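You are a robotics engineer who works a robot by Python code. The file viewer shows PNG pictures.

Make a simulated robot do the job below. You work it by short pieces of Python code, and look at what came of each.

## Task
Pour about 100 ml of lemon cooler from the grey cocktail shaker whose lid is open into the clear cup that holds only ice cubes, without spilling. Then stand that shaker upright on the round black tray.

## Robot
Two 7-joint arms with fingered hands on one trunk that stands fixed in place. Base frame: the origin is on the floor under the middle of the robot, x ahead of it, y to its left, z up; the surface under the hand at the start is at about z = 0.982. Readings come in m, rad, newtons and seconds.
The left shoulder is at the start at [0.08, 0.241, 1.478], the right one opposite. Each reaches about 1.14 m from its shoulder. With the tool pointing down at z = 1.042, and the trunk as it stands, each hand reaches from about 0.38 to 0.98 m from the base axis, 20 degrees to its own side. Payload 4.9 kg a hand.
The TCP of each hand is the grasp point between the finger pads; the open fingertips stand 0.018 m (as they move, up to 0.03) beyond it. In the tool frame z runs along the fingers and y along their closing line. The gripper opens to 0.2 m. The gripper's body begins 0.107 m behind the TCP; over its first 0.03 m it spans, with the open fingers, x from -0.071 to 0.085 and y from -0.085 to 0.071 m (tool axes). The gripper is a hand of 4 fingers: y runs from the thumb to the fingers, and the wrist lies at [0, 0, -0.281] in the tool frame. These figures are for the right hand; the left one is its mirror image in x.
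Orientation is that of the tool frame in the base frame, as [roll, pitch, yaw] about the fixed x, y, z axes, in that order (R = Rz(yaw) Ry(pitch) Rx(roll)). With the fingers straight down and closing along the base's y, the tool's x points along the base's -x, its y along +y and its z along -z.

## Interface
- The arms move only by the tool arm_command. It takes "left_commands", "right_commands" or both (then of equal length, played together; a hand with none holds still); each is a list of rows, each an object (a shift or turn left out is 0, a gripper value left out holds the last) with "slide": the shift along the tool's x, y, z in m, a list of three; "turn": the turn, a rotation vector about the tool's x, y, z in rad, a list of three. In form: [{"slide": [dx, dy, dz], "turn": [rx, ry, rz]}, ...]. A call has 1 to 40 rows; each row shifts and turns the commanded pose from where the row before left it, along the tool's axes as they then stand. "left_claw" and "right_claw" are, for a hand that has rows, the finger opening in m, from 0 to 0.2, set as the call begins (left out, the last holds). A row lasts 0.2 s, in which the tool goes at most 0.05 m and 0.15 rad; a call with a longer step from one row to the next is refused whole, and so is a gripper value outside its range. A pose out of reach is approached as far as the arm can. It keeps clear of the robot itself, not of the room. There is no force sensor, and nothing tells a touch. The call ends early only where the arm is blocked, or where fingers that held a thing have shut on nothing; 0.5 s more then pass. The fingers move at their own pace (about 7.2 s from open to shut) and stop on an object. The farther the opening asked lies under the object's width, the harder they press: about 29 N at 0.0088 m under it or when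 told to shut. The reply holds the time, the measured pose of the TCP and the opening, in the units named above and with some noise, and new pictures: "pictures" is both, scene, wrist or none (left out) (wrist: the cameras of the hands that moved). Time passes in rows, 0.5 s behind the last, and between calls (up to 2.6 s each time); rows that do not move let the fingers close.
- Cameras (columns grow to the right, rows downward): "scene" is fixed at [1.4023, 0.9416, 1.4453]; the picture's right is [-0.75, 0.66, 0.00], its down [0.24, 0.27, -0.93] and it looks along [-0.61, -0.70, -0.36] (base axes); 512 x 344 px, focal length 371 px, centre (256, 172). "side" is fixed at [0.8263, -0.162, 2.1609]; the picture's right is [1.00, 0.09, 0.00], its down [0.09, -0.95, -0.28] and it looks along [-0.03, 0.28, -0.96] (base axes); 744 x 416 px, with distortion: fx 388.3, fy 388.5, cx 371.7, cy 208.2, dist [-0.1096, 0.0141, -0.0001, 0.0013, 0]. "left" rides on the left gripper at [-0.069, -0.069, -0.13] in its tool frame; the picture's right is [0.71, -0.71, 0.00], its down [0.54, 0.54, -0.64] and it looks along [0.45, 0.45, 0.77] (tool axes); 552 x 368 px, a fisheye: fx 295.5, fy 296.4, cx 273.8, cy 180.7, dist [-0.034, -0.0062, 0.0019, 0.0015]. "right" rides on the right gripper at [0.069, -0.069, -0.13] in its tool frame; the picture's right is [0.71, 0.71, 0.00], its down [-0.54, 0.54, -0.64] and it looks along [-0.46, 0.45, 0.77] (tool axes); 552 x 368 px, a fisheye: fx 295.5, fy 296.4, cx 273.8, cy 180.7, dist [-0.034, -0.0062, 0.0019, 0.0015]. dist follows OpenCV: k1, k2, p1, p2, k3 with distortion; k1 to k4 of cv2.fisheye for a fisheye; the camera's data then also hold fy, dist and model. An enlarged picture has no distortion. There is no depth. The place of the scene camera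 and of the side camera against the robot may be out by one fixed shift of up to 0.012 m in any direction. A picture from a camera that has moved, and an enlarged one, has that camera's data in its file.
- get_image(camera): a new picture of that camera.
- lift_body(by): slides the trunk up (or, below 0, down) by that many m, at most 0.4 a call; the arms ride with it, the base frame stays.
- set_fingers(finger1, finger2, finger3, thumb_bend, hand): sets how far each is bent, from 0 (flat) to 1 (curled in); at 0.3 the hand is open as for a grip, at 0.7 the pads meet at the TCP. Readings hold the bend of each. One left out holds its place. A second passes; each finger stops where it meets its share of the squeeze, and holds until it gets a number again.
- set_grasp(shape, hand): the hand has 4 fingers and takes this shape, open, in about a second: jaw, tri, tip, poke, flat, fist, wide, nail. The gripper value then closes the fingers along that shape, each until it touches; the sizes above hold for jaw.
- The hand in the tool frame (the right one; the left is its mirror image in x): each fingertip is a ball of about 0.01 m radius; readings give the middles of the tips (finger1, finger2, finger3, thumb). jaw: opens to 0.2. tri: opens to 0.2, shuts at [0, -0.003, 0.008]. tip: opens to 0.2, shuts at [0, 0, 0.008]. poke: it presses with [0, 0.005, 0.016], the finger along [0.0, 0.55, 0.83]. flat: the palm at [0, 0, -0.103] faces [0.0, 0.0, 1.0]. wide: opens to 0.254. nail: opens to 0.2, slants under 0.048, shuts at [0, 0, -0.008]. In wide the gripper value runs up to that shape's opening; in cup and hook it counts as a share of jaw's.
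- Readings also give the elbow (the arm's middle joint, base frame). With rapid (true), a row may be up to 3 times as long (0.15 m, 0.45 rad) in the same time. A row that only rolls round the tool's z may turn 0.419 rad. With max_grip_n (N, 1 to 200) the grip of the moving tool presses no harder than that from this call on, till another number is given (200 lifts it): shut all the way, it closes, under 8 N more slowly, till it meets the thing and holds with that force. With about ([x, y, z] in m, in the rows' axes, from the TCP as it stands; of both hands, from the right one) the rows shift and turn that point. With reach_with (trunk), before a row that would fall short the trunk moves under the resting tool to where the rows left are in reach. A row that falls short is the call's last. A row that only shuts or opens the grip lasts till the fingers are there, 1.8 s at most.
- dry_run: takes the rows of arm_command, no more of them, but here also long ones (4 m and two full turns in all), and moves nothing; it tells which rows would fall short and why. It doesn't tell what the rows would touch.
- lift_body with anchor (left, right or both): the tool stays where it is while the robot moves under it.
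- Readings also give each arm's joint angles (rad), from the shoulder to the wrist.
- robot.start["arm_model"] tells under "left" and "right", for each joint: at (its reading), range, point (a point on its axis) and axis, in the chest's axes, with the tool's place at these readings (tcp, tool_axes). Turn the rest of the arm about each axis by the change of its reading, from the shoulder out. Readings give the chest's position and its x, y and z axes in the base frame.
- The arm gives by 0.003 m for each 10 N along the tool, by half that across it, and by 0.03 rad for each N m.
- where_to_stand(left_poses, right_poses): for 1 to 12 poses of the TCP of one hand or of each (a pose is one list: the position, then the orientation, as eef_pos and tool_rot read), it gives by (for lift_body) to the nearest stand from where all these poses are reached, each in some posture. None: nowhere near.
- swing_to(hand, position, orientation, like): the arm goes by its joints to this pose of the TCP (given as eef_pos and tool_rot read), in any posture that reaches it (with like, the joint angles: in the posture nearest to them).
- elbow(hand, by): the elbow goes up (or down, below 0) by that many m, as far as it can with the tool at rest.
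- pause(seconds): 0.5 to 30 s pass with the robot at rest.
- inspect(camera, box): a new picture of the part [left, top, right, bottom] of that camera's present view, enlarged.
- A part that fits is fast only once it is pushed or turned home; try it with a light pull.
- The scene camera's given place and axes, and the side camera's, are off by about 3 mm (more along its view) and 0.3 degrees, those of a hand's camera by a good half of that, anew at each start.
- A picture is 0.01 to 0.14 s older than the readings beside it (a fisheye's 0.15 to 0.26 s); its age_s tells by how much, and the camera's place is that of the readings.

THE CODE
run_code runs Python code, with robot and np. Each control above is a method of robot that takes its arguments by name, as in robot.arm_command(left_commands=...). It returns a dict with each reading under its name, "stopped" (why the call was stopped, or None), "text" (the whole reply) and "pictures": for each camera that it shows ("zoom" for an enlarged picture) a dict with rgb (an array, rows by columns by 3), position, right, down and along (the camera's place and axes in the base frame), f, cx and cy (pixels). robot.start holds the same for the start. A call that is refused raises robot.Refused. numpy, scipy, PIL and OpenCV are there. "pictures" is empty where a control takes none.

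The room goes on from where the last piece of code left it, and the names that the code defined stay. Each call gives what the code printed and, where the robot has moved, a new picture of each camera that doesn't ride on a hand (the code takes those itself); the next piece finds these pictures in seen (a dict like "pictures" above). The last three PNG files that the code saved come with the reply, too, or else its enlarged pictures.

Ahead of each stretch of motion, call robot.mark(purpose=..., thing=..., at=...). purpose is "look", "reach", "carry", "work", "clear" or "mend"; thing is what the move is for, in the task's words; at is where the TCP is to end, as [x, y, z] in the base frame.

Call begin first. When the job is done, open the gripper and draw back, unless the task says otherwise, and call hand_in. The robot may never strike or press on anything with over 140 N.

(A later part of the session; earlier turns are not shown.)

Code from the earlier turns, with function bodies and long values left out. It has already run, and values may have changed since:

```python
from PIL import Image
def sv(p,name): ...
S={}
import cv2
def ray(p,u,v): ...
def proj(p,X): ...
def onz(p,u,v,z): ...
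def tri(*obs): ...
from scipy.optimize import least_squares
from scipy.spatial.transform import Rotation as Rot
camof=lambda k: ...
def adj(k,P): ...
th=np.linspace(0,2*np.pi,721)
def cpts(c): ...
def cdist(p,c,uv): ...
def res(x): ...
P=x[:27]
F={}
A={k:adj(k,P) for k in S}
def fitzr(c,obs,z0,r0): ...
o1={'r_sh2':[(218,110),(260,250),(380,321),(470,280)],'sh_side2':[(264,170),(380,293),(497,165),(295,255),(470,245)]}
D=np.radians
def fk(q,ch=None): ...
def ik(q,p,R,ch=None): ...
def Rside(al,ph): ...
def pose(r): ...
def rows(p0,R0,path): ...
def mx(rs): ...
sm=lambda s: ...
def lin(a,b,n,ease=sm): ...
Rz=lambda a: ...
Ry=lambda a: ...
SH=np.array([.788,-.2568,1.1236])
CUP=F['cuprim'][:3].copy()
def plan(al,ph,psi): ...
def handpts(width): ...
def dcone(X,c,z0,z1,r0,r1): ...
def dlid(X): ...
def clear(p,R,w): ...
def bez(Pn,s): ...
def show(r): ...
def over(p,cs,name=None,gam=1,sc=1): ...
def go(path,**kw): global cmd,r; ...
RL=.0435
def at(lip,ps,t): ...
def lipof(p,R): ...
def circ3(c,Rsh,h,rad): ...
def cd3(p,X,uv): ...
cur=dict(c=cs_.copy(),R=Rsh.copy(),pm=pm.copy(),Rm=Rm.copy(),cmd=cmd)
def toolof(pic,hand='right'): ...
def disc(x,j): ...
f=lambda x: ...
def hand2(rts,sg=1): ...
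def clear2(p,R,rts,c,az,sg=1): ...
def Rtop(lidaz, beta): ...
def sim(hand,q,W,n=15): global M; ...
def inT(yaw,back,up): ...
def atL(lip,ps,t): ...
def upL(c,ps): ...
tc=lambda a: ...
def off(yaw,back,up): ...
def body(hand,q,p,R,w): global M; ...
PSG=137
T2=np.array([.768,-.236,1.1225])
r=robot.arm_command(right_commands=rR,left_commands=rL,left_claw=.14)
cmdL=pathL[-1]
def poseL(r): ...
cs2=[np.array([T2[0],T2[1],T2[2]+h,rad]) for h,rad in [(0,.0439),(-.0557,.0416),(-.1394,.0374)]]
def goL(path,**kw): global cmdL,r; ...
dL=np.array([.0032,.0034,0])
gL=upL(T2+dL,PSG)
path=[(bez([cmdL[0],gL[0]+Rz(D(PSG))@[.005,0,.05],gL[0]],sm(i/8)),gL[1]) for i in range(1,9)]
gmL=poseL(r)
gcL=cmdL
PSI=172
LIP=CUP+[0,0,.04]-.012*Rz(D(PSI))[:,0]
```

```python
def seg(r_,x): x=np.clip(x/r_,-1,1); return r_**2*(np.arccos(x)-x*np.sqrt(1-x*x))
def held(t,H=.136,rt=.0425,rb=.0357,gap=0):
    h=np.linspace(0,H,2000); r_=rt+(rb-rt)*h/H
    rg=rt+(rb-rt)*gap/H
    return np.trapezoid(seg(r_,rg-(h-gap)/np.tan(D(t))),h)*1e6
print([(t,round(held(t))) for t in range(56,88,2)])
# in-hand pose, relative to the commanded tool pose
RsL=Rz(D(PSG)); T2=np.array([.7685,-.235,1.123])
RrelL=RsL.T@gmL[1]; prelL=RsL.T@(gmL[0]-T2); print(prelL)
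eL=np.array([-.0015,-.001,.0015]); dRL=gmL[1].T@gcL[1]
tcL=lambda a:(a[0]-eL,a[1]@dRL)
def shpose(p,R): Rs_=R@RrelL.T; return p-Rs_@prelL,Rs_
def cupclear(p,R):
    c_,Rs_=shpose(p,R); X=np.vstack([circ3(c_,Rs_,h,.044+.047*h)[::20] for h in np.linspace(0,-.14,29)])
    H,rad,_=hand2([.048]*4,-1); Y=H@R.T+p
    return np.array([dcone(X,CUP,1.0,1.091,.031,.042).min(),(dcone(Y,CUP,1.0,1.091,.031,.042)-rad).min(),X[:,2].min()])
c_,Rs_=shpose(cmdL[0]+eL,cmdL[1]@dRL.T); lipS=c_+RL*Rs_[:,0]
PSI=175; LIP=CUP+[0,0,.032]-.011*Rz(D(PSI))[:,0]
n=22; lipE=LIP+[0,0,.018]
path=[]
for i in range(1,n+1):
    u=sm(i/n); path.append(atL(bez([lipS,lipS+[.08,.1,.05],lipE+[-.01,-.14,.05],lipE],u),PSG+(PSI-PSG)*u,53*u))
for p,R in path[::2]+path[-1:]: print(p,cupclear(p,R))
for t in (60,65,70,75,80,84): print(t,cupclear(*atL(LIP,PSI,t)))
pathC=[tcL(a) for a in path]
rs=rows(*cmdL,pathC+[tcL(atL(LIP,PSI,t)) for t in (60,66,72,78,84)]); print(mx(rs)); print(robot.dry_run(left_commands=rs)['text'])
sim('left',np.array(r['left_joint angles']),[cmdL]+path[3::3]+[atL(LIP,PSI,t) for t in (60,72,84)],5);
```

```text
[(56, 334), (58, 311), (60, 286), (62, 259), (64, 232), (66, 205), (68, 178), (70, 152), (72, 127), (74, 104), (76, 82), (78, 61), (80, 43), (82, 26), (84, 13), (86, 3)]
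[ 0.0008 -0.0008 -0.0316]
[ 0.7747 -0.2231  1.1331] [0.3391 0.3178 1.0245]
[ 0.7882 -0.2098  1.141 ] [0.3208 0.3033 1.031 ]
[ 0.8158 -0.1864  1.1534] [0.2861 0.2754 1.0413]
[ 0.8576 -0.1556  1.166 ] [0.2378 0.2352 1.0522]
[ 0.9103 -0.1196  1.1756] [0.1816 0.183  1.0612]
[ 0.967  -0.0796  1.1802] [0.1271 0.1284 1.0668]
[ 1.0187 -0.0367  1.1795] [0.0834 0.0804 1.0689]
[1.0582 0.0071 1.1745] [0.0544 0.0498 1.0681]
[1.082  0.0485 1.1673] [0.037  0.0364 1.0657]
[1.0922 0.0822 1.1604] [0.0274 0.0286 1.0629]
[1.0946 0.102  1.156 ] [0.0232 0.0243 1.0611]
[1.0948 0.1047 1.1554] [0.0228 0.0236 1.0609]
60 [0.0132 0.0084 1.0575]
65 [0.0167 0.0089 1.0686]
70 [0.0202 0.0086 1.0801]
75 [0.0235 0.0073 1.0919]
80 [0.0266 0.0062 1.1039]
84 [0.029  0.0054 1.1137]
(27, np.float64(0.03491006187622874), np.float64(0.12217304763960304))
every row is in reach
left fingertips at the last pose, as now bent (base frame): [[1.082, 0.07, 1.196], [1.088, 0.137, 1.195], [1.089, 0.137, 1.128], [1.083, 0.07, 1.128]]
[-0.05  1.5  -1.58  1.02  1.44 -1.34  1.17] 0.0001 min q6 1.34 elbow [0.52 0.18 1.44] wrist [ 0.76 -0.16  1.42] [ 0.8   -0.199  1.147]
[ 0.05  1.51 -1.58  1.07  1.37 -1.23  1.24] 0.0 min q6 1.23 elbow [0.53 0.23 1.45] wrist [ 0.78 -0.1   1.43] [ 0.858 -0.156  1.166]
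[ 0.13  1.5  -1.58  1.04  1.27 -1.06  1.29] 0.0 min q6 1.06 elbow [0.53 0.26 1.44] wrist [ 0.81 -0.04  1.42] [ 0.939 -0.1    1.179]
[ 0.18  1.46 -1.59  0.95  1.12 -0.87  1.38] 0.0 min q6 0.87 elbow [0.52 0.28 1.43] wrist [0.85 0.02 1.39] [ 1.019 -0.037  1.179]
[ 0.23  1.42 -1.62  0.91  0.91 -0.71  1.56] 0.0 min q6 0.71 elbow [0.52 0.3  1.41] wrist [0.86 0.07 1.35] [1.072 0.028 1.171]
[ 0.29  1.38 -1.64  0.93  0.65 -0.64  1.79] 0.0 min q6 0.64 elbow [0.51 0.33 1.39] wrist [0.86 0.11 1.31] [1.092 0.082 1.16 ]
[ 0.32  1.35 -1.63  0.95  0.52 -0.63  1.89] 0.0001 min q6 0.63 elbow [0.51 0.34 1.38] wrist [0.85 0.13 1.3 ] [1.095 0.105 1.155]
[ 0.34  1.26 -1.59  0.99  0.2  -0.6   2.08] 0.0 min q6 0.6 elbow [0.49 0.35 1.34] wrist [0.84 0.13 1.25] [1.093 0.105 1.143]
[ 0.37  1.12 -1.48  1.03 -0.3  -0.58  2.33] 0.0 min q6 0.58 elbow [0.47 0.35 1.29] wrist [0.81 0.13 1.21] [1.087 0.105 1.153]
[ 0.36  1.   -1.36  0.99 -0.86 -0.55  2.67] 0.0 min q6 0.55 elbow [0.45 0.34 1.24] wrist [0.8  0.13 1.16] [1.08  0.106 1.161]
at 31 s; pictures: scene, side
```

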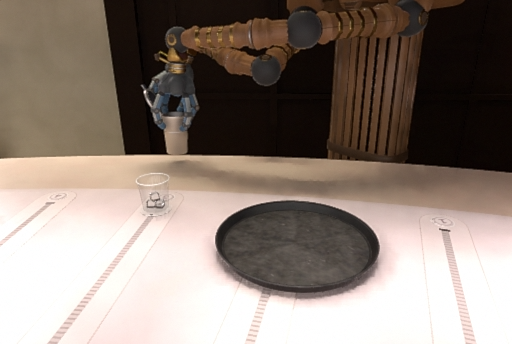

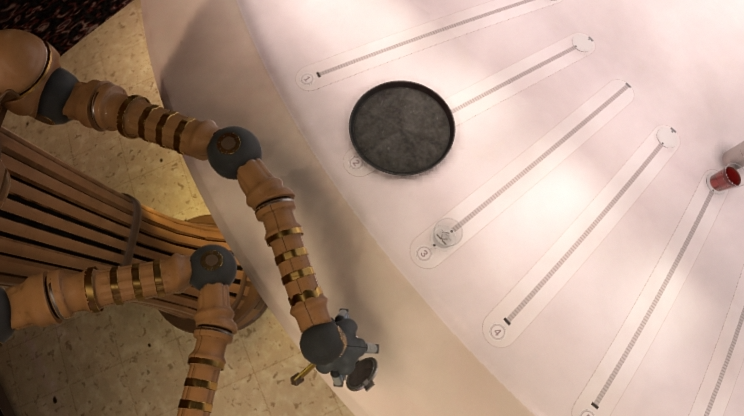

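```python
PSI=172; LIP=CUP+[0,0,.036]-.011*Rz(D(PSI))[:,0]
n=22; lipE=LIP+[0,0,.012]
path=[]
for i in range(1,n+1):
    u=sm(i/n); path.append(atL(bez([lipS,lipS+[.08,.1,.04],lipE+[-.01,-.14,.045],lipE],u),PSG+(PSI-PSG)*u,57*u))
print(np.min([cupclear(*a) for a in path],0))
goL([tcL(a) for a in path])
def look(tag,t=None,lip=None):
    p,R=poseL(r); c_,Rs_=shpose(p,R); print('tilt',np.degrees(np.arccos(Rs_[2,2])),'lip-cup',c_+RL*Rs_[:,0]-CUP)
    S['lz'+tag]=robot.inspect(camera='left',box=[150,30,400,280])['pictures']['zoom']
    S['lf'+tag]=robot.get_image(camera='left')['pictures']['left']
    S['scene'+tag]=robot.inspect(camera='scene',box=[85,120,225,222])['pictures']['zoom']
    S['side'+tag]=robot.inspect(camera='side',box=[400,195,520,285])['pictures']['zoom']
    C3=[circ3(c_,Rs_,h,rad)[::12] for h,rad in [(0,.0439),(-.0557,.0416),(-.139,.037)]]+[F['cuprim']]
    Image.fromarray(np.hstack([over(S['lf'+tag],C3,None,.7,1.5),(S['l4z']['rgb']//2+S['lz'+tag]['rgb']//2)])).save('a.png')
    over(adj('scene'+tag,P),C3,'b.png',1,2); over(adj('side'+tag,P),C3[:1]+C3[3:],'c.png',1,1.5)
look('57')
```

```text
[0.0247 0.0228 1.0243]
(22, np.float64(0.034714354381919804), np.float64(0.07937307529015714))
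None 36.5
left_eef_pos [1.0915, 0.1005, 1.1582]
left_tool_rot [2.177, 0.689, 1.844]
left_grip_width 0.0813
left_shape jaw
left_bend [0.55, 0.55, 0.55, 0.54]
left_fingertips [[-0.0484, -0.0006, 0.0064], [0.0002, 0.0469, 0.0063], [0.0479, 0.0002, 0.0068], [-0.0002, -0.048, 0.007]]
left_joint angles [0.382, 1.29, -1.571, 1.054, 0.36, -0.609, 1.913]
left_elbow [0.4932, 0.3648, 1.3569]
chest position [0.0086, -0.0003, 1.477]
err [-0.0033 -0.0021  0.0028] [-0.0008  0.0017 -0.0018]
tilt 57.1646021183438 lip-cup [ 0.0092 -0.0026  0.0492]
at 36 s; pictures: scene, side, a.png, b.png, c.png
```

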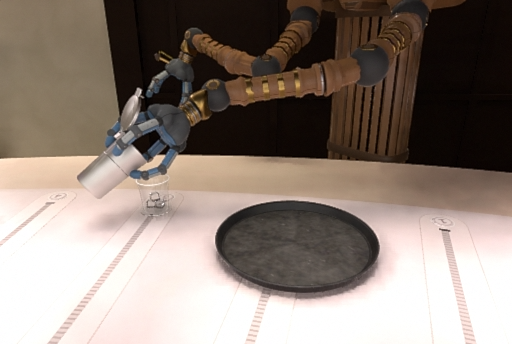

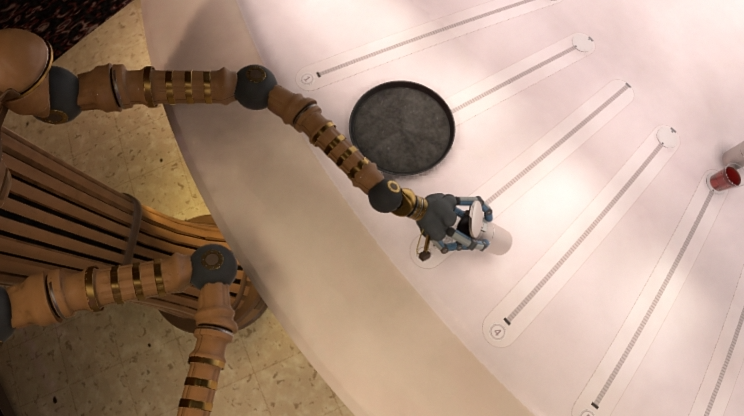

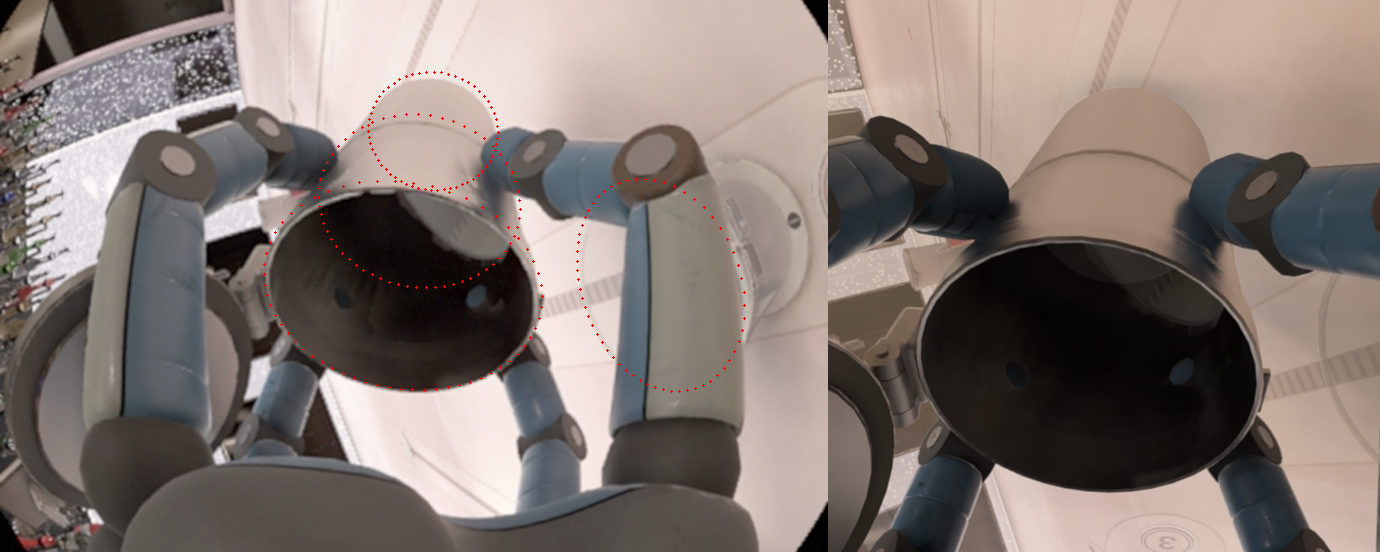

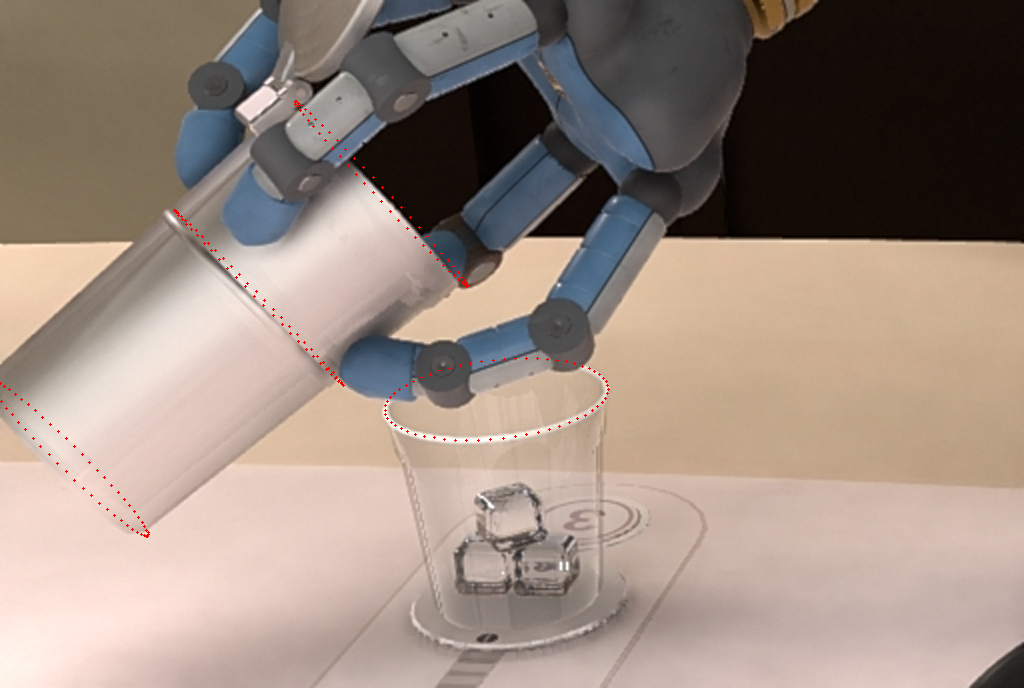

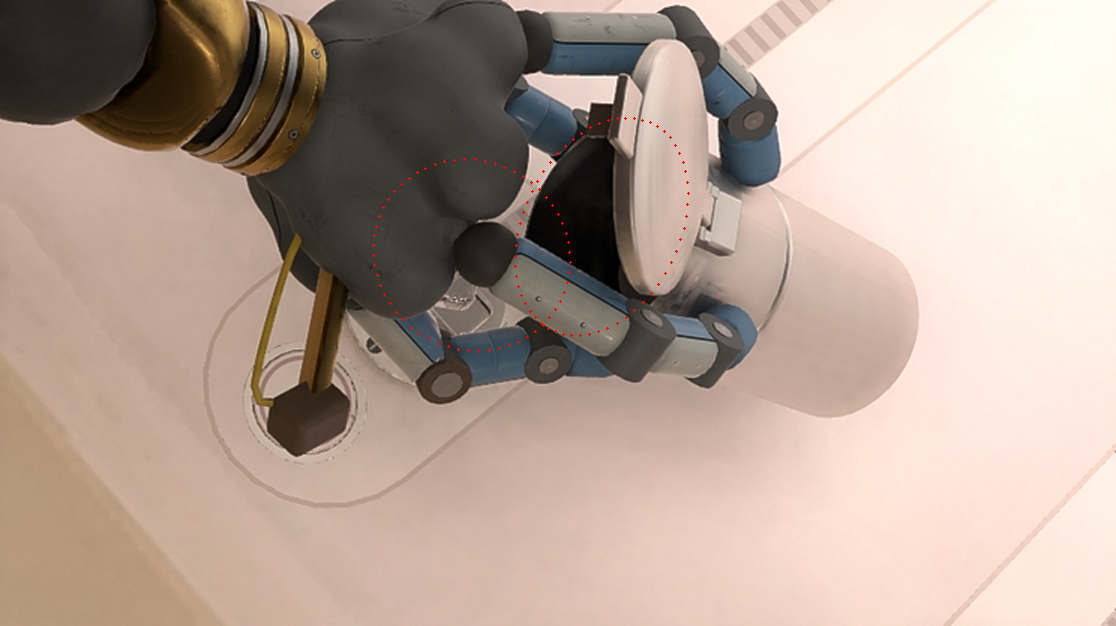

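```python
over(S['lz57'],[],'a.png',.55,2);
S['cup0']=robot.inspect(camera='scene',box=[120,170,188,220])['pictures']['zoom']; over(S['cup0'],[],'b.png',1,2);
```

```text
at 36 s; pictures: a.png, b.png
```

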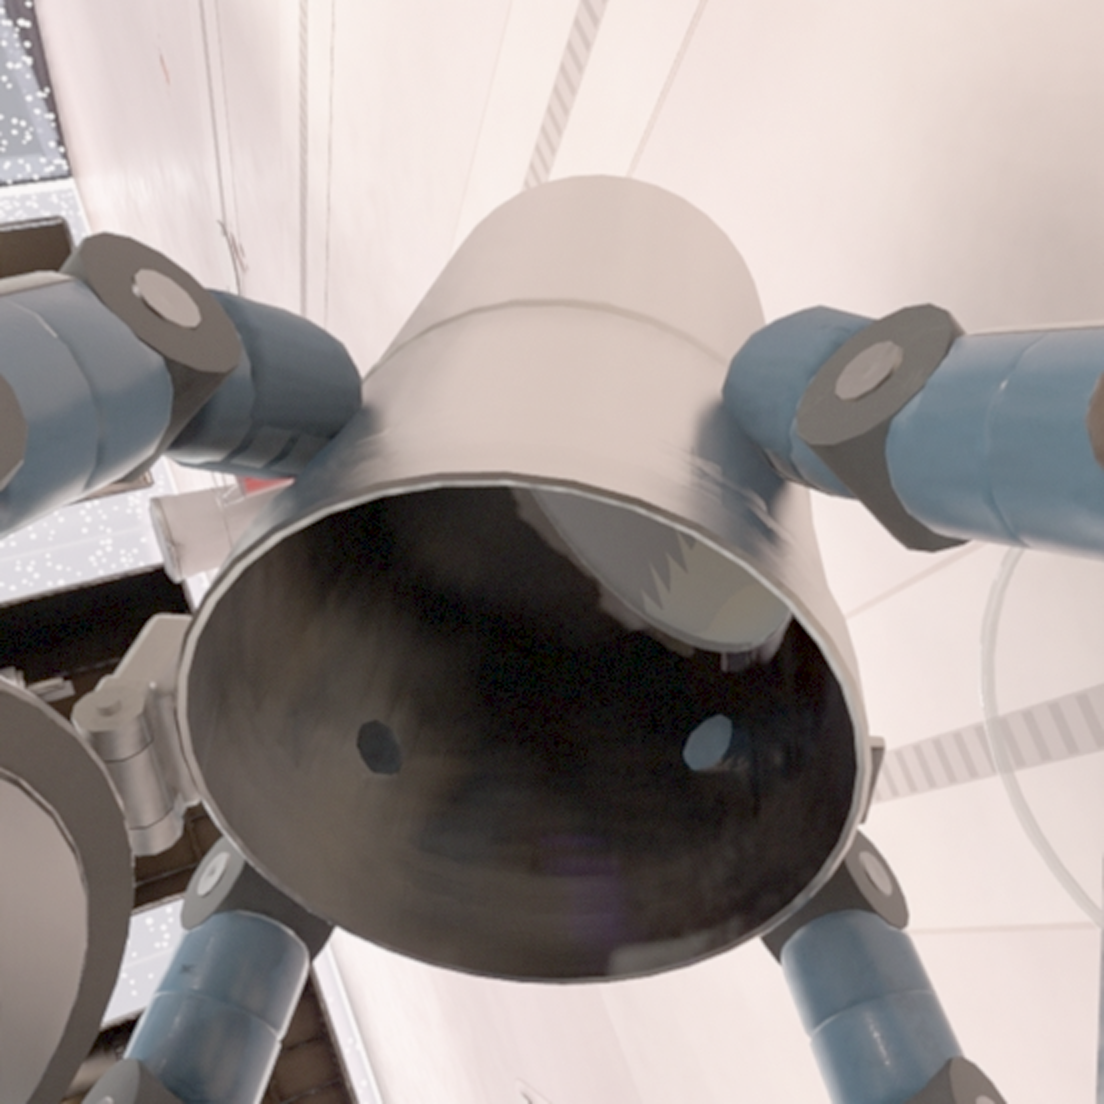

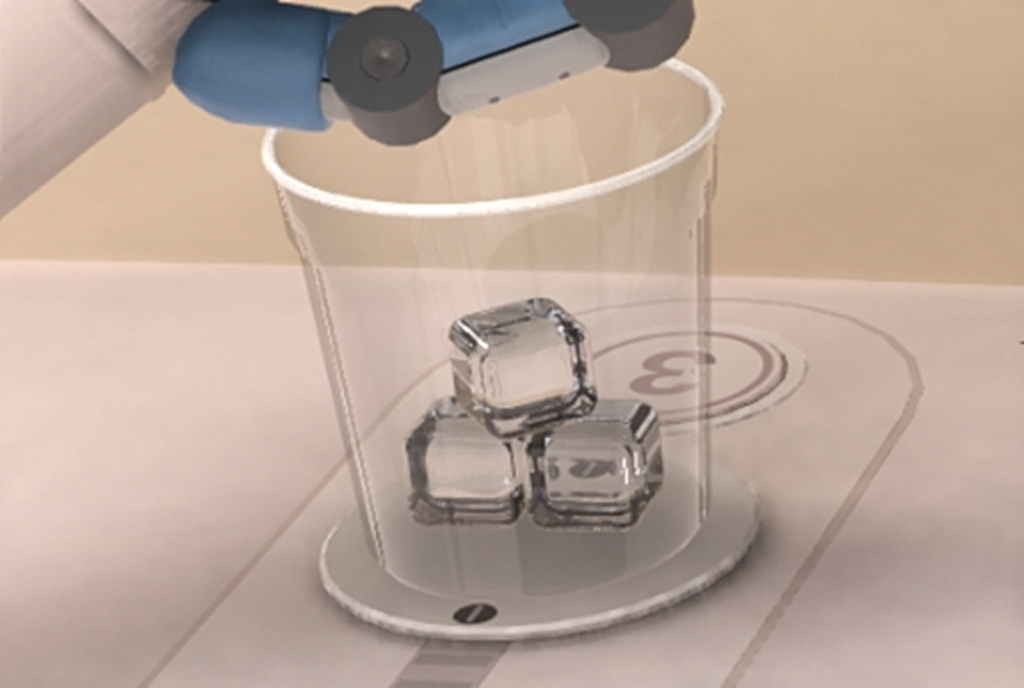

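```python
def camR(p): return np.array([p['right'],p['down'],p['along']])
axc=camR(S['l3z'])@[0,0,1]       # shaker axis in camera frame when it stood on the counter
pz=S['lz57']; print('tilt by camera',np.degrees(np.arccos((camR(pz).T@axc)[2])))
rimuv=np.array([(178,700),(230,558),(330,493),(490,472),(650,501),(790,590),(872,760),(800,905),(570,982),(370,943),(240,852)])/2
banduv=np.array([(400,345),(470,311),(550,301),(640,316),(715,357)])/2
botuv=np.array([(490,215),(600,175),(700,210),(750,275)])/2
def frame(ax):
    ax=ax/np.linalg.norm(ax); x=np.array([0,0,-1.])+ax*ax[2]; x/=np.linalg.norm(x); return np.stack([x,np.cross(ax,x),ax],1)
c0,_=shpose(*poseL(r)); Rf=frame(camR(pz).T@axc)
def f(x):
    R=Rf@Rot.from_rotvec([x[3],x[4],0]).as_matrix()
    return np.r_[cd3(pz,circ3(x[:3],R,0,.0439),rimuv),cd3(pz,circ3(x[:3],R,-.055,.0416),banduv),cd3(pz,circ3(x[:3],R,-.138,.037),botuv),x[3:5]/.01]
s=least_squares(f,np.r_[c0,0,0],x_scale=.01); print(s.x,c0,s.fun.round(1))
Rf2=Rf@Rot.from_rotvec([s.x[3],s.x[4],0]).as_matrix(); axc2=camR(pz)@Rf2[:,2]; cc=camR(pz)@(s.x[:3]-pz['position'])
def shcam(pz): return pz['position']+camR(pz).T@cc,frame(camR(pz).T@axc2)
def liq(pz,uv,rt=.0427,rb=.0358,H=.136):
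    c,R=shcam(pz); t=np.degrees(np.arccos(R[2,2])); out=[]
    for u in uv:
        o,d=ray(pz,*u); o=R.T@(o-c); d=R.T@d; k=(rt-rb)/H
        a=d[0]**2+d[1]**2-(k*d[2])**2; b=2*(o[0]*d[0]+o[1]*d[1]-(rt+k*o[2])*k*d[2]); c_=o[0]**2+o[1]**2-(rt+k*o[2])**2
        X=o+d*(-b+np.sqrt(b*b-4*a*c_))/(2*a)
        h=np.linspace(0,H,1000); V=np.trapezoid(seg(rt-k*h,X[0]-(h+X[2])/np.tan(D(t))),h)*1e6
        out.append([*X,(R@(X-[rt,0,0]))[2],V])
    print('tilt',t,'lip-cup',c+RL*R[:,0]-CUP); print(np.array(out))
liq(pz,np.array([(530,492),(570,555),(620,600),(680,640),(730,652),(770,640),(788,618)])/2)
print('cup by hand cam',least_squares(lambda x:cdist(pz,[x[0],x[1],CUP[2],.0408],np.array([(1013,555),(988,670),(1010,790),(1090,915)])/2),CUP[:2],x_scale=.01).x)
```

```text
tilt by camera 57.02404888405572
[ 1.0668  0.1058  1.1758 -0.0115  0.0039] [1.0655 0.1034 1.176 ] [-1.5  1.5  1.7 -1.1  0.2 -0.1  1.8  0.2 -1.1  0.2  0.7 -0.3 -0.1 -0.7
 -0.8 -2.   0.2  0.7  0.4 -0.2 -1.1  0.4]
tilt 57.253253991926805 lip-cup [ 0.0105 -0.0006  0.0489]
[[ -0.0148  -0.0329  -0.1308  -0.0224 136.4873]
 [ -0.0031  -0.037   -0.1103  -0.0211 144.8145]
 [  0.0093  -0.0368  -0.0935  -0.0225 135.5315]
 [  0.0222  -0.032   -0.0741  -0.0229 133.0225]
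 [  0.031   -0.0246  -0.0616  -0.0235 128.846 ]
 [  0.0368  -0.0155  -0.0539  -0.0242 124.2046]
 [  0.039   -0.0093  -0.052   -0.025  119.127 ]]
cup by hand cam [1.0298 0.1108]
at 36 s; pictures: none, as the robot has not moved
```

```python
LIP=CUP+[-.001,.002,.035]-.011*Rz(D(PSI))[:,0]
robot.mark(purpose='work',thing='pour about 100 ml of lemon cooler into the clear cup with ice cubes',at=[float(v) for v in atL(LIP,PSI,81)[0]])
goL([tcL(atL(lipE+(LIP-lipE)*sm(i/9),PSI,57+11*sm(i/9))) for i in range(1,10)])
look('68'); over(S['lz68'],[circ3(*shcam(S['lz68']),0,.0439)[::12]],'a.png',.55,2);
```

```text
(9, np.float64(0.0011863174786081057), np.float64(0.03186602516329862))
None 38.7
left_eef_pos [1.086, 0.1034, 1.1529]
left_tool_rot [1.932, 0.748, 1.68]
left_grip_width 0.0814
left_shape jaw
left_bend [0.55, 0.55, 0.55, 0.54]
left_fingertips [[-0.0484, -0.0006, 0.0064], [0.0002, 0.0469, 0.0063], [0.0479, 0.0002, 0.0068], [0.0001, -0.0491, 0.0065]]
left_joint angles [0.417, 1.134, -1.463, 1.094, -0.119, -0.548, 2.133]
left_elbow [0.4687, 0.3663, 1.2943]
chest position [0.0089, -0.0001, 1.4783]
err [-0.0033 -0.0019  0.0013] [ 0.0039 -0.0003 -0.0037]
tilt 68.24018719002937 lip-cup [ 0.0082 -0.0001  0.0347]
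at 39 s; pictures: scene, side, b.png, c.png, a.png
```

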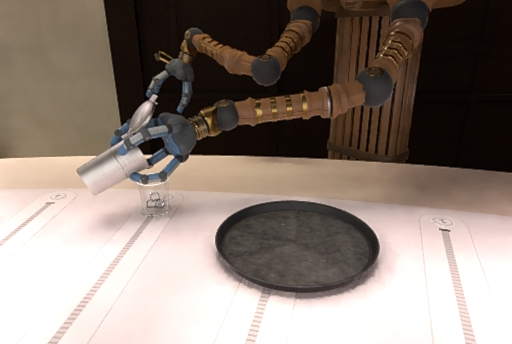

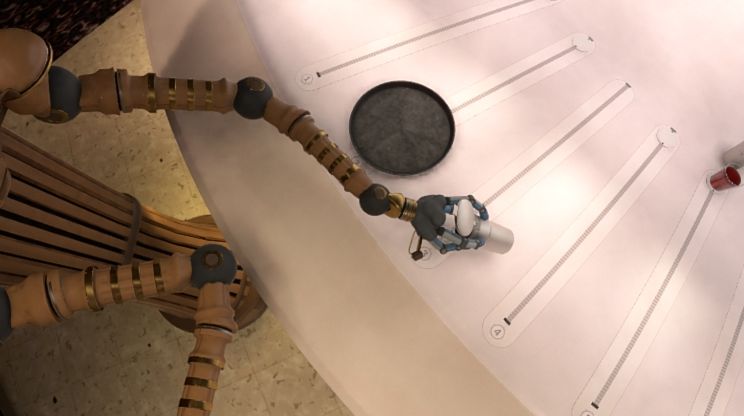

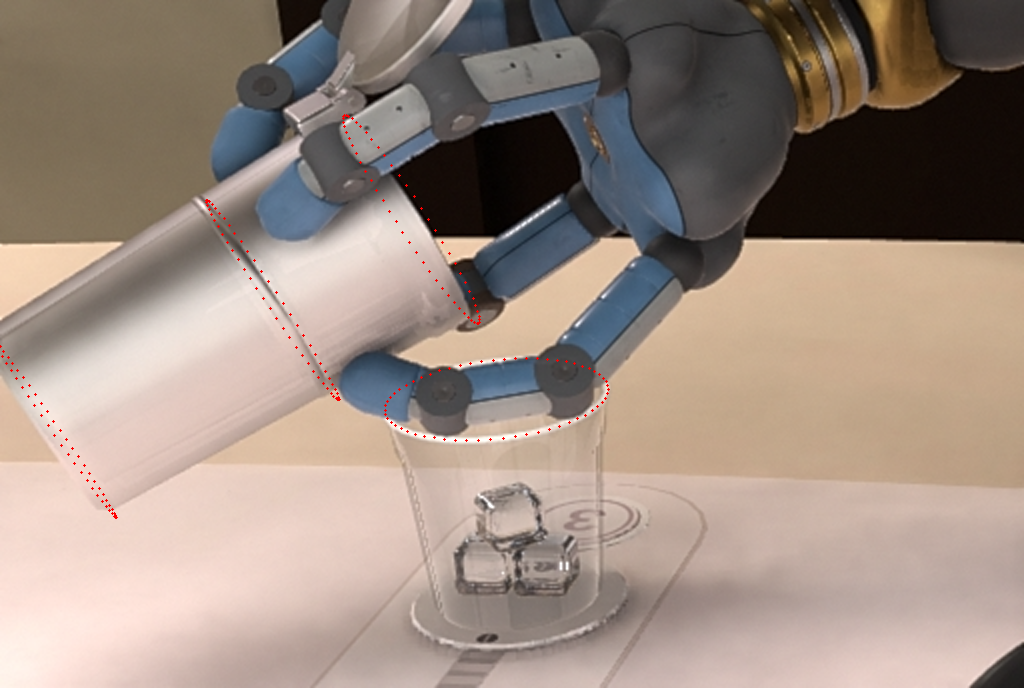

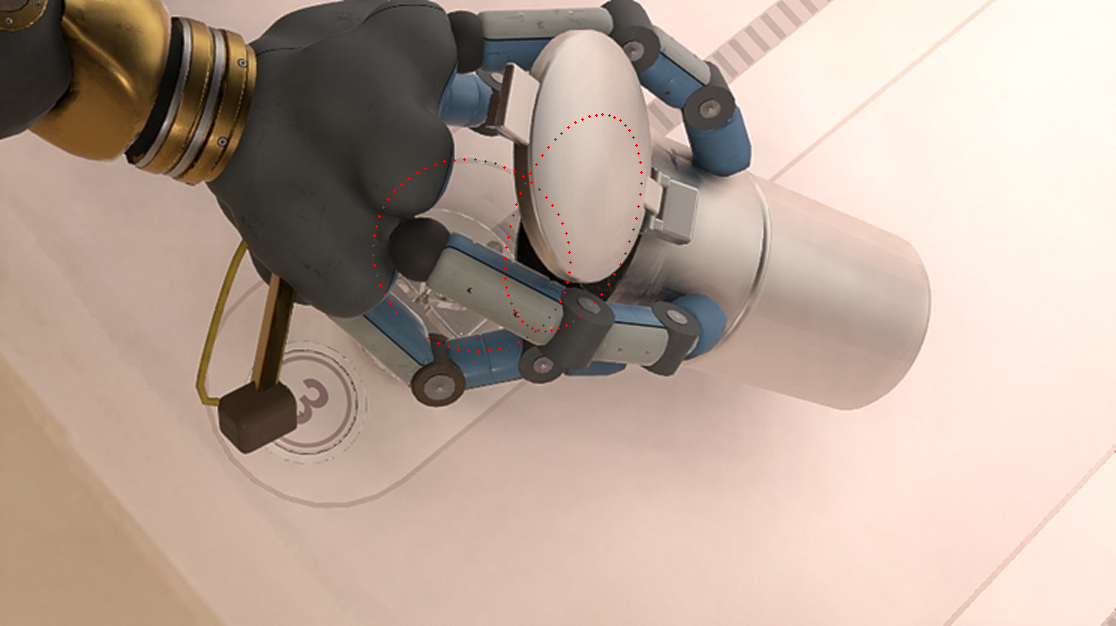

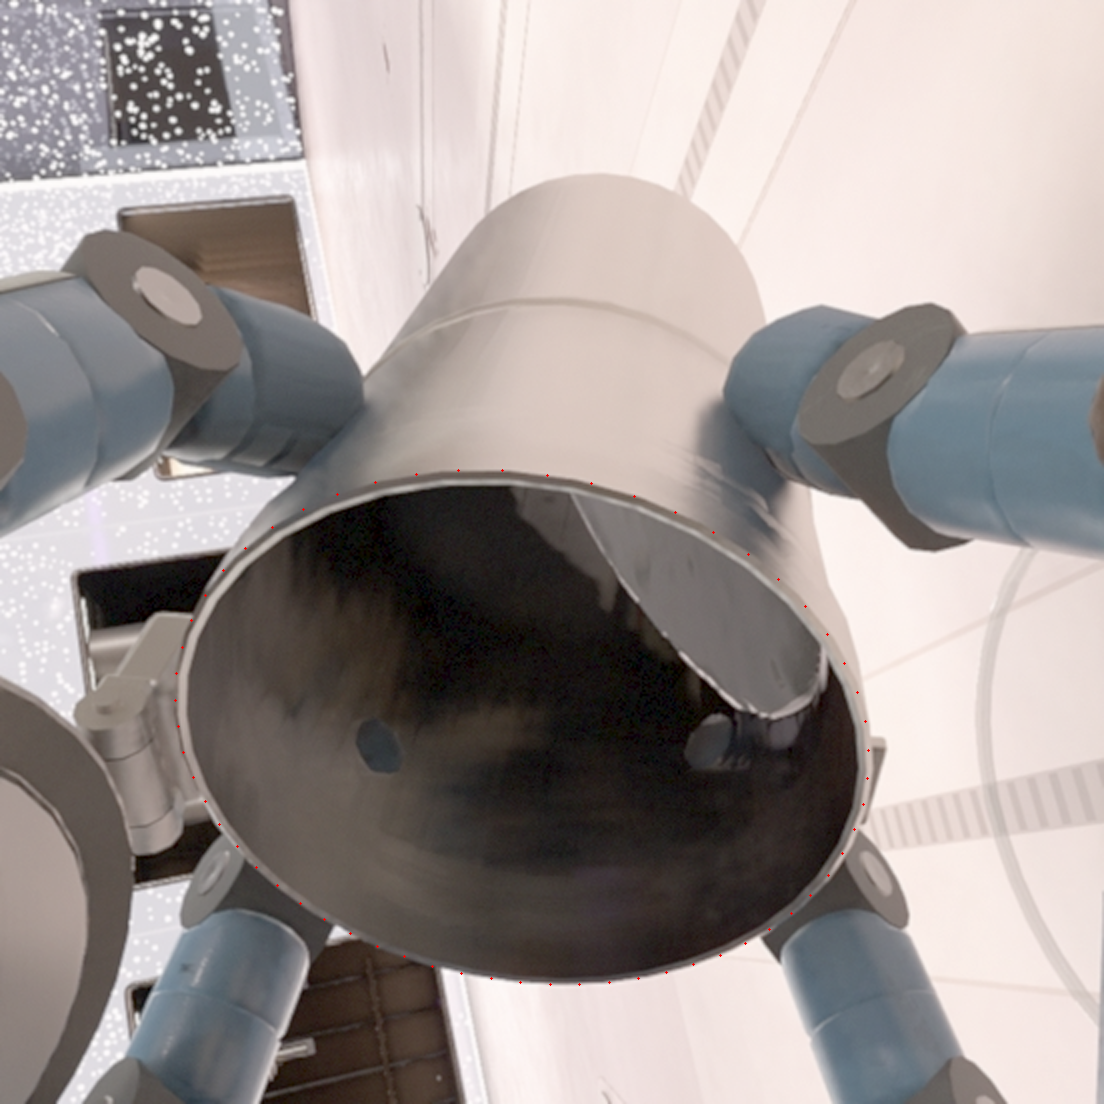

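```python
liq(S['lz68'],np.array([(575,497),(612,567),(665,637),(720,692),(765,717),(805,705),(826,665)])/2)
# cup volumes
A['cup0']=adj('cup0',P)
def cupV(z,z0=1.0085,r0=.0298,r1=.0385): 
    rz=r0+(r1-r0)*(z-z0)/(1.09-z0); return np.pi*(z-z0)*(r0*r0+r0*rz+rz*rz)/3*1e6,rz
for z in (1.03,1.035,1.04,1.045,1.05): print(z,cupV(z))
over(A['cup0'],[np.array([CUP[0],CUP[1],z,cupV(z)[1]]) for z in (1.0085,1.04,1.07)],'a.png',1,2);
print(A['cup0']['f']*2/((CUP-[0,0,.07]-A['cup0']['position'])@A['cup0']['along']))
```

```text
tilt 68.33315650894038 lip-cup [0.0087 0.0013 0.0352]
[[ -0.0042  -0.0356  -0.1344  -0.006  122.7428]
 [  0.0068  -0.0367  -0.106   -0.0057 124.6784]
 [  0.0193  -0.0337  -0.0771  -0.0067 117.5332]
 [  0.0294  -0.0272  -0.053   -0.0072 113.694 ]
 [  0.0358  -0.0195  -0.0381  -0.0076 110.3498]
 [  0.0402  -0.0092  -0.0294  -0.0085 104.1097]
 [  0.0414   0.0014  -0.0259  -0.0083 105.4653]]
1.03 (64.72018744631683, 0.03209509202453988)
1.035 (81.17145784435755, 0.03262883435582821)
1.04 (98.16984885888677, 0.03316257668711657)
1.045 (115.72431028658134, 0.0336963190184049)
1.05 (133.84379192412138, 0.03423006134969325)
5288.5187220491
at 39 s; pictures: a.png
```

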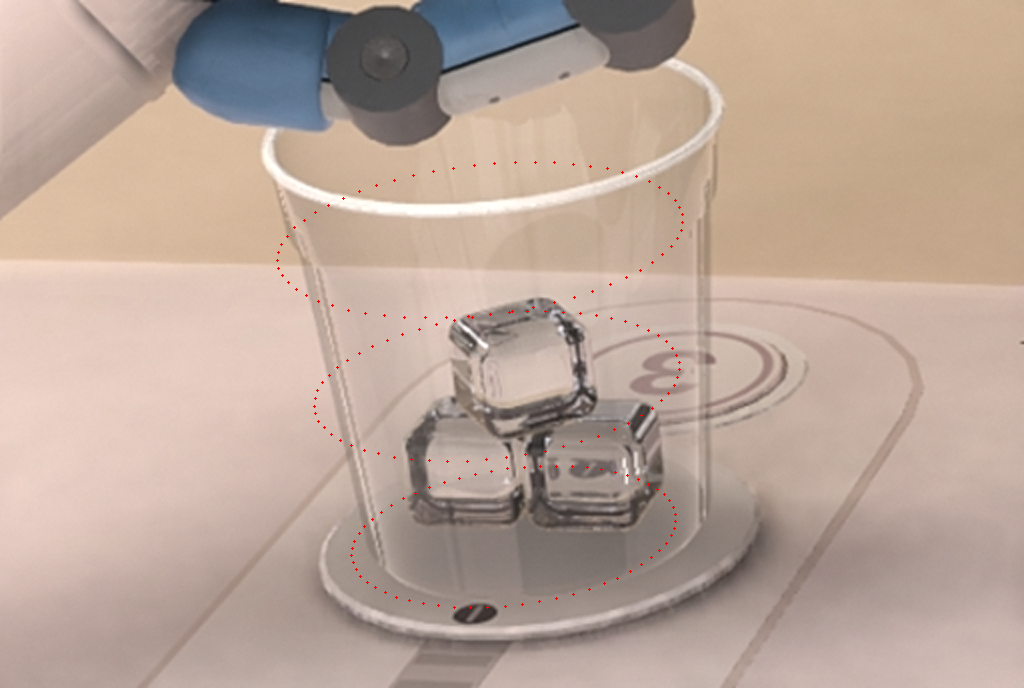

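```python
def edge(c,R,V,rt,rb,H):
    t=np.arccos(R[2,2]); k=(rt-rb)/H; h=np.linspace(0,H,1500)
    from scipy.optimize import brentq
    # plane: -x sin t + z cos t = L
    L=brentq(lambda L:np.trapezoid(seg(rt-k*h,(-h*np.cos(t)-L)/np.sin(t)),h)*1e6-V,-.2,.1)
    z=(L+rt*np.cos(th)*np.sin(t))/(np.cos(t)-k*np.cos(th)*np.sin(t)); rr=rt+k*z
    return c+np.stack([rr*np.cos(th),rr*np.sin(th),z],1)@R.T
def upedge(c,V,rt,rb,H):
    k=(rt-rb)/H; rz=(rb**3+3*k*V*1e-6/np.pi)**(1/3); return cpts([c[0],c[1],c[2]-H+(rz-rb)/k,rz])
E57=np.array([(530,492),(570,555),(620,600),(680,640),(730,652),(770,640),(788,618)])/2
E68=np.array([(575,497),(612,567),(665,637),(720,692),(765,717),(805,705),(826,665)])/2
E7=np.array([(324,262),(408,181),(494,265),(408,349),(348,322),(468,324)])/1.5
E5=np.array([(427,400),(445,490),(545,547),(640,495),(664,410),(460,295),(630,295)])/2
def f(x,H):
    V,rt,rb=x[0]*1000,x[1],x[2]
    return np.r_[cd3(S['lz57'],edge(*shcam(S['lz57']),V,rt,rb,H),E57),cd3(S['lz68'],edge(*shcam(S['lz68']),V,rt,rb,H),E68),
      cd3(S['r7'],upedge([x[3],x[4],1.1245],V,rt,rb,H),E7),cd3(S['r5'],edge(cur['c'],frame(cur['R'][:,2]),V,rt,rb,H),E5)/2,
      cd3(A['r_sh2'],upedge(SH,V,rt,rb,H),np.array(o1['r_sh2'],float))/2]
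for H in (.13,.136,.138):
    s=least_squares(f,[.12,.042,.036,.768,-.2345],args=(H,),x_scale=.01); print(H,s.x,s.fun.round(1))
    print([(t,round(held(t,H,s.x[1],s.x[2]))) for t in (70,72,74,78,80,81,82,83,84,85)])
```

```text
0.13 [ 0.1087  0.0407  0.0368  0.7688 -0.2349] [ 1.4  4.3  2.9  3.6  3.6  2.9  1.6 -1.  -0.1 -1.9 -3.1 -4.3 -3.1  3.2
 -1.8 -2.4 -1.7 -0.6 -1.6 -1.8  0.1  0.9 -0.1  0.8 -0.2  1.7  0.5 -1.
 -0.2 -0.9 -3.1]
[(70, 149), (72, 126), (74, 105), (78, 65), (80, 47), (81, 39), (82, 31), (83, 24), (84, 18), (85, 12)]
0.136 [ 0.128   0.0406  0.0375  0.7683 -0.2346] [ 1.5  4.7  3.4  4.5  4.6  3.7  1.9 -1.7 -0.7 -2.5 -3.7 -5.  -3.5  2.9
 -1.9 -2.6 -1.8 -0.7 -1.7 -1.9 -0.   1.2  0.4  1.  -0.4  1.3 -0.  -0.9
  0.1 -1.2 -4.2]
[(70, 172), (72, 146), (74, 122), (78, 77), (80, 57), (81, 48), (82, 39), (83, 31), (84, 23), (85, 16)]
0.138 [ 0.1349  0.0406  0.0377  0.7682 -0.2345] [ 1.6  4.8  3.6  4.8  4.9  4.   2.  -1.9 -1.  -2.7 -3.9 -5.2 -3.7  2.8
 -2.  -2.6 -1.9 -0.7 -1.7 -1.9 -0.   1.2  0.5  1.  -0.4  1.2 -0.2 -0.9
  0.2 -1.2 -4.5]
[(70, 180), (72, 153), (74, 128), (78, 81), (80, 60), (81, 50), (82, 41), (83, 33), (84, 25), (85, 18)]
at 39 s; pictures: none, as the robot has not moved
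```

```python
Rc=frame(cur['R'][:,2]); cc0=cur['c']
ims=[]
for H,V,rt,rb in [(.13,108.7,.0407,.0368),(.136,128,.0406,.0375)]:
    E=edge(cc0,Rc,V,rt,rb,H); zl=E[:,2].mean()
    print(H,[Rc.T@(onz(S['r4z'],u,v,zl)-cc0) for u,v in [(213,327),(306,328)]], Rc.T@(onz(S['r5'],545/2,267/2,zl)-cc0))
    ims.append(over(S['r4z'],[E[::10],circ3(cc0,Rc,-H,rb)[::10]],None,.5,3)[820:1656,420:1200])
Image.fromarray(np.hstack(ims)).save('a.png')
for n,a,b in [('ice top',(253,187),(342,210))]: print(tri((A['cup_scene'],*a),(A['cup_side'],*b),(A['r_cup'],267,324)))
print(tri((A['cup_scene'],230,231),(A['r_cup'],237,282)),tri((A['cup_scene'],288,232),(A['r_cup'],297,283)))
```

```text
0.13 [array([-0.0243, -0.027 , -0.1298]), array([-0.0248,  0.0139, -0.1303])] [-0.0334 -0.0021 -0.1387]
0.136 [array([-0.0241, -0.0273, -0.1318]), array([-0.0246,  0.014 , -0.1322])] [-0.0333 -0.0022 -0.1408]
(array([1.0333, 0.1094, 1.0409]), [np.float64(0.0005703340678599338), np.float64(0.0005531555307851313), np.float64(0.0005237501938924215)])
(array([1.0412, 0.0995, 1.0193]), [np.float64(0.0006862167667414052), np.float64(0.0006862167667414465)]) (array([1.0238, 0.1167, 1.0197]), [np.float64(0.00012764346851583196), np.float64(0.0001276434685156427)])
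at 39 s; pictures: a.png
```

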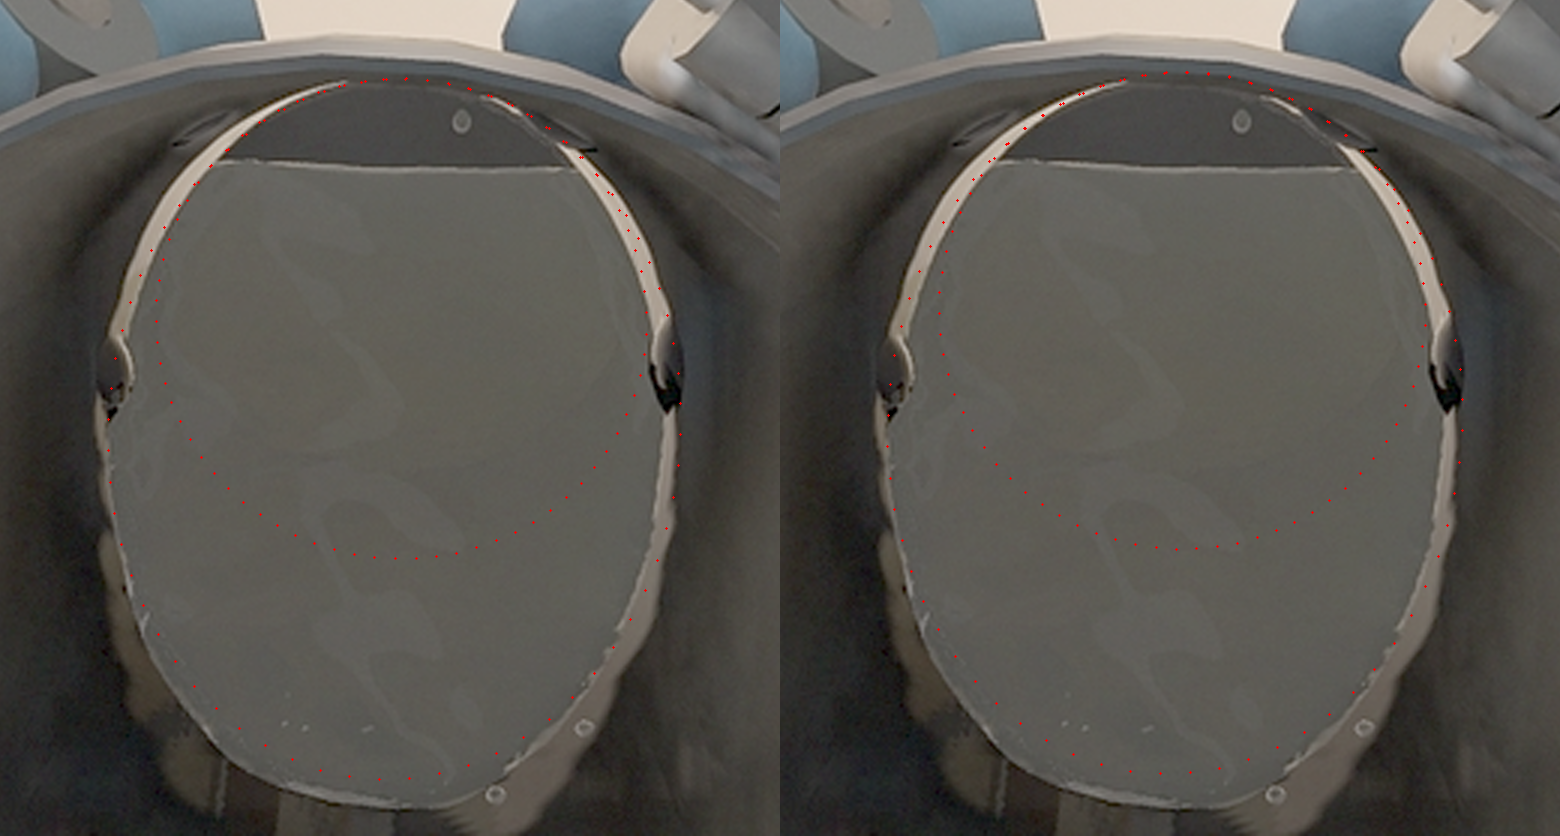

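```python
ts=[68.8,70.2,71.6,72.8,73.8,74.7,75.5,76.3,77.1,77.9,78.7,79.5,80.3,81.0,81.7,82.2,82.5]
lipt=lambda t:LIP+[0,0,.002*(t-68)/14.5]
goL([tcL(atL(lipt(t),PSI,t)) for t in ts],pictures='both')
mid=r['pictures']
look('82'); over(S['lz82'],[circ3(*shcam(S['lz82']),0,.0439)[::12]],'a.png',.55,2)
S['cup_scene1']=robot.inspect(camera='scene',box=[112,160,196,222])['pictures']['zoom']; A['cup_scene1']=adj('cup_scene1',P); over(A['cup_scene1'],[],'b.png',1,2)
Image.fromarray(np.hstack([cv2.resize(mid['scene']['rgb'][130:222,100:200],None,fx=6,fy=6,interpolation=cv2.INTER_CUBIC),over(mid['left'],[],None,.8,1.5)])).save('c.png')
```

```text
(17, np.float64(0.0014646232897882676), np.float64(0.02443460952792071))
None 43.8
left_eef_pos [1.0785, 0.1043, 1.1662]
left_tool_rot [1.589, 0.781, 1.442]
left_grip_width 0.0813
left_shape jaw
left_bend [0.55, 0.55, 0.55, 0.54]
left_fingertips [[-0.0484, -0.0006, 0.0064], [0.0002, 0.0469, 0.0063], [0.0479, 0.0002, 0.0068], [0.0001, -0.0491, 0.0065]]
left_joint angles [0.391, 0.929, -1.229, 1.073, -0.803, -0.447, 2.452]
left_elbow [0.4344, 0.3468, 1.2219]
chest position [0.0085, -0.0002, 1.478]
err [-0.0025 -0.0021  0.0022] [ 0.0049  0.0036 -0.002 ]
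tilt 82.51378744462541 lip-cup [ 0.0089 -0.0004  0.0377]
at 48 s; pictures: scene, side, a.png, b.png, c.png
```

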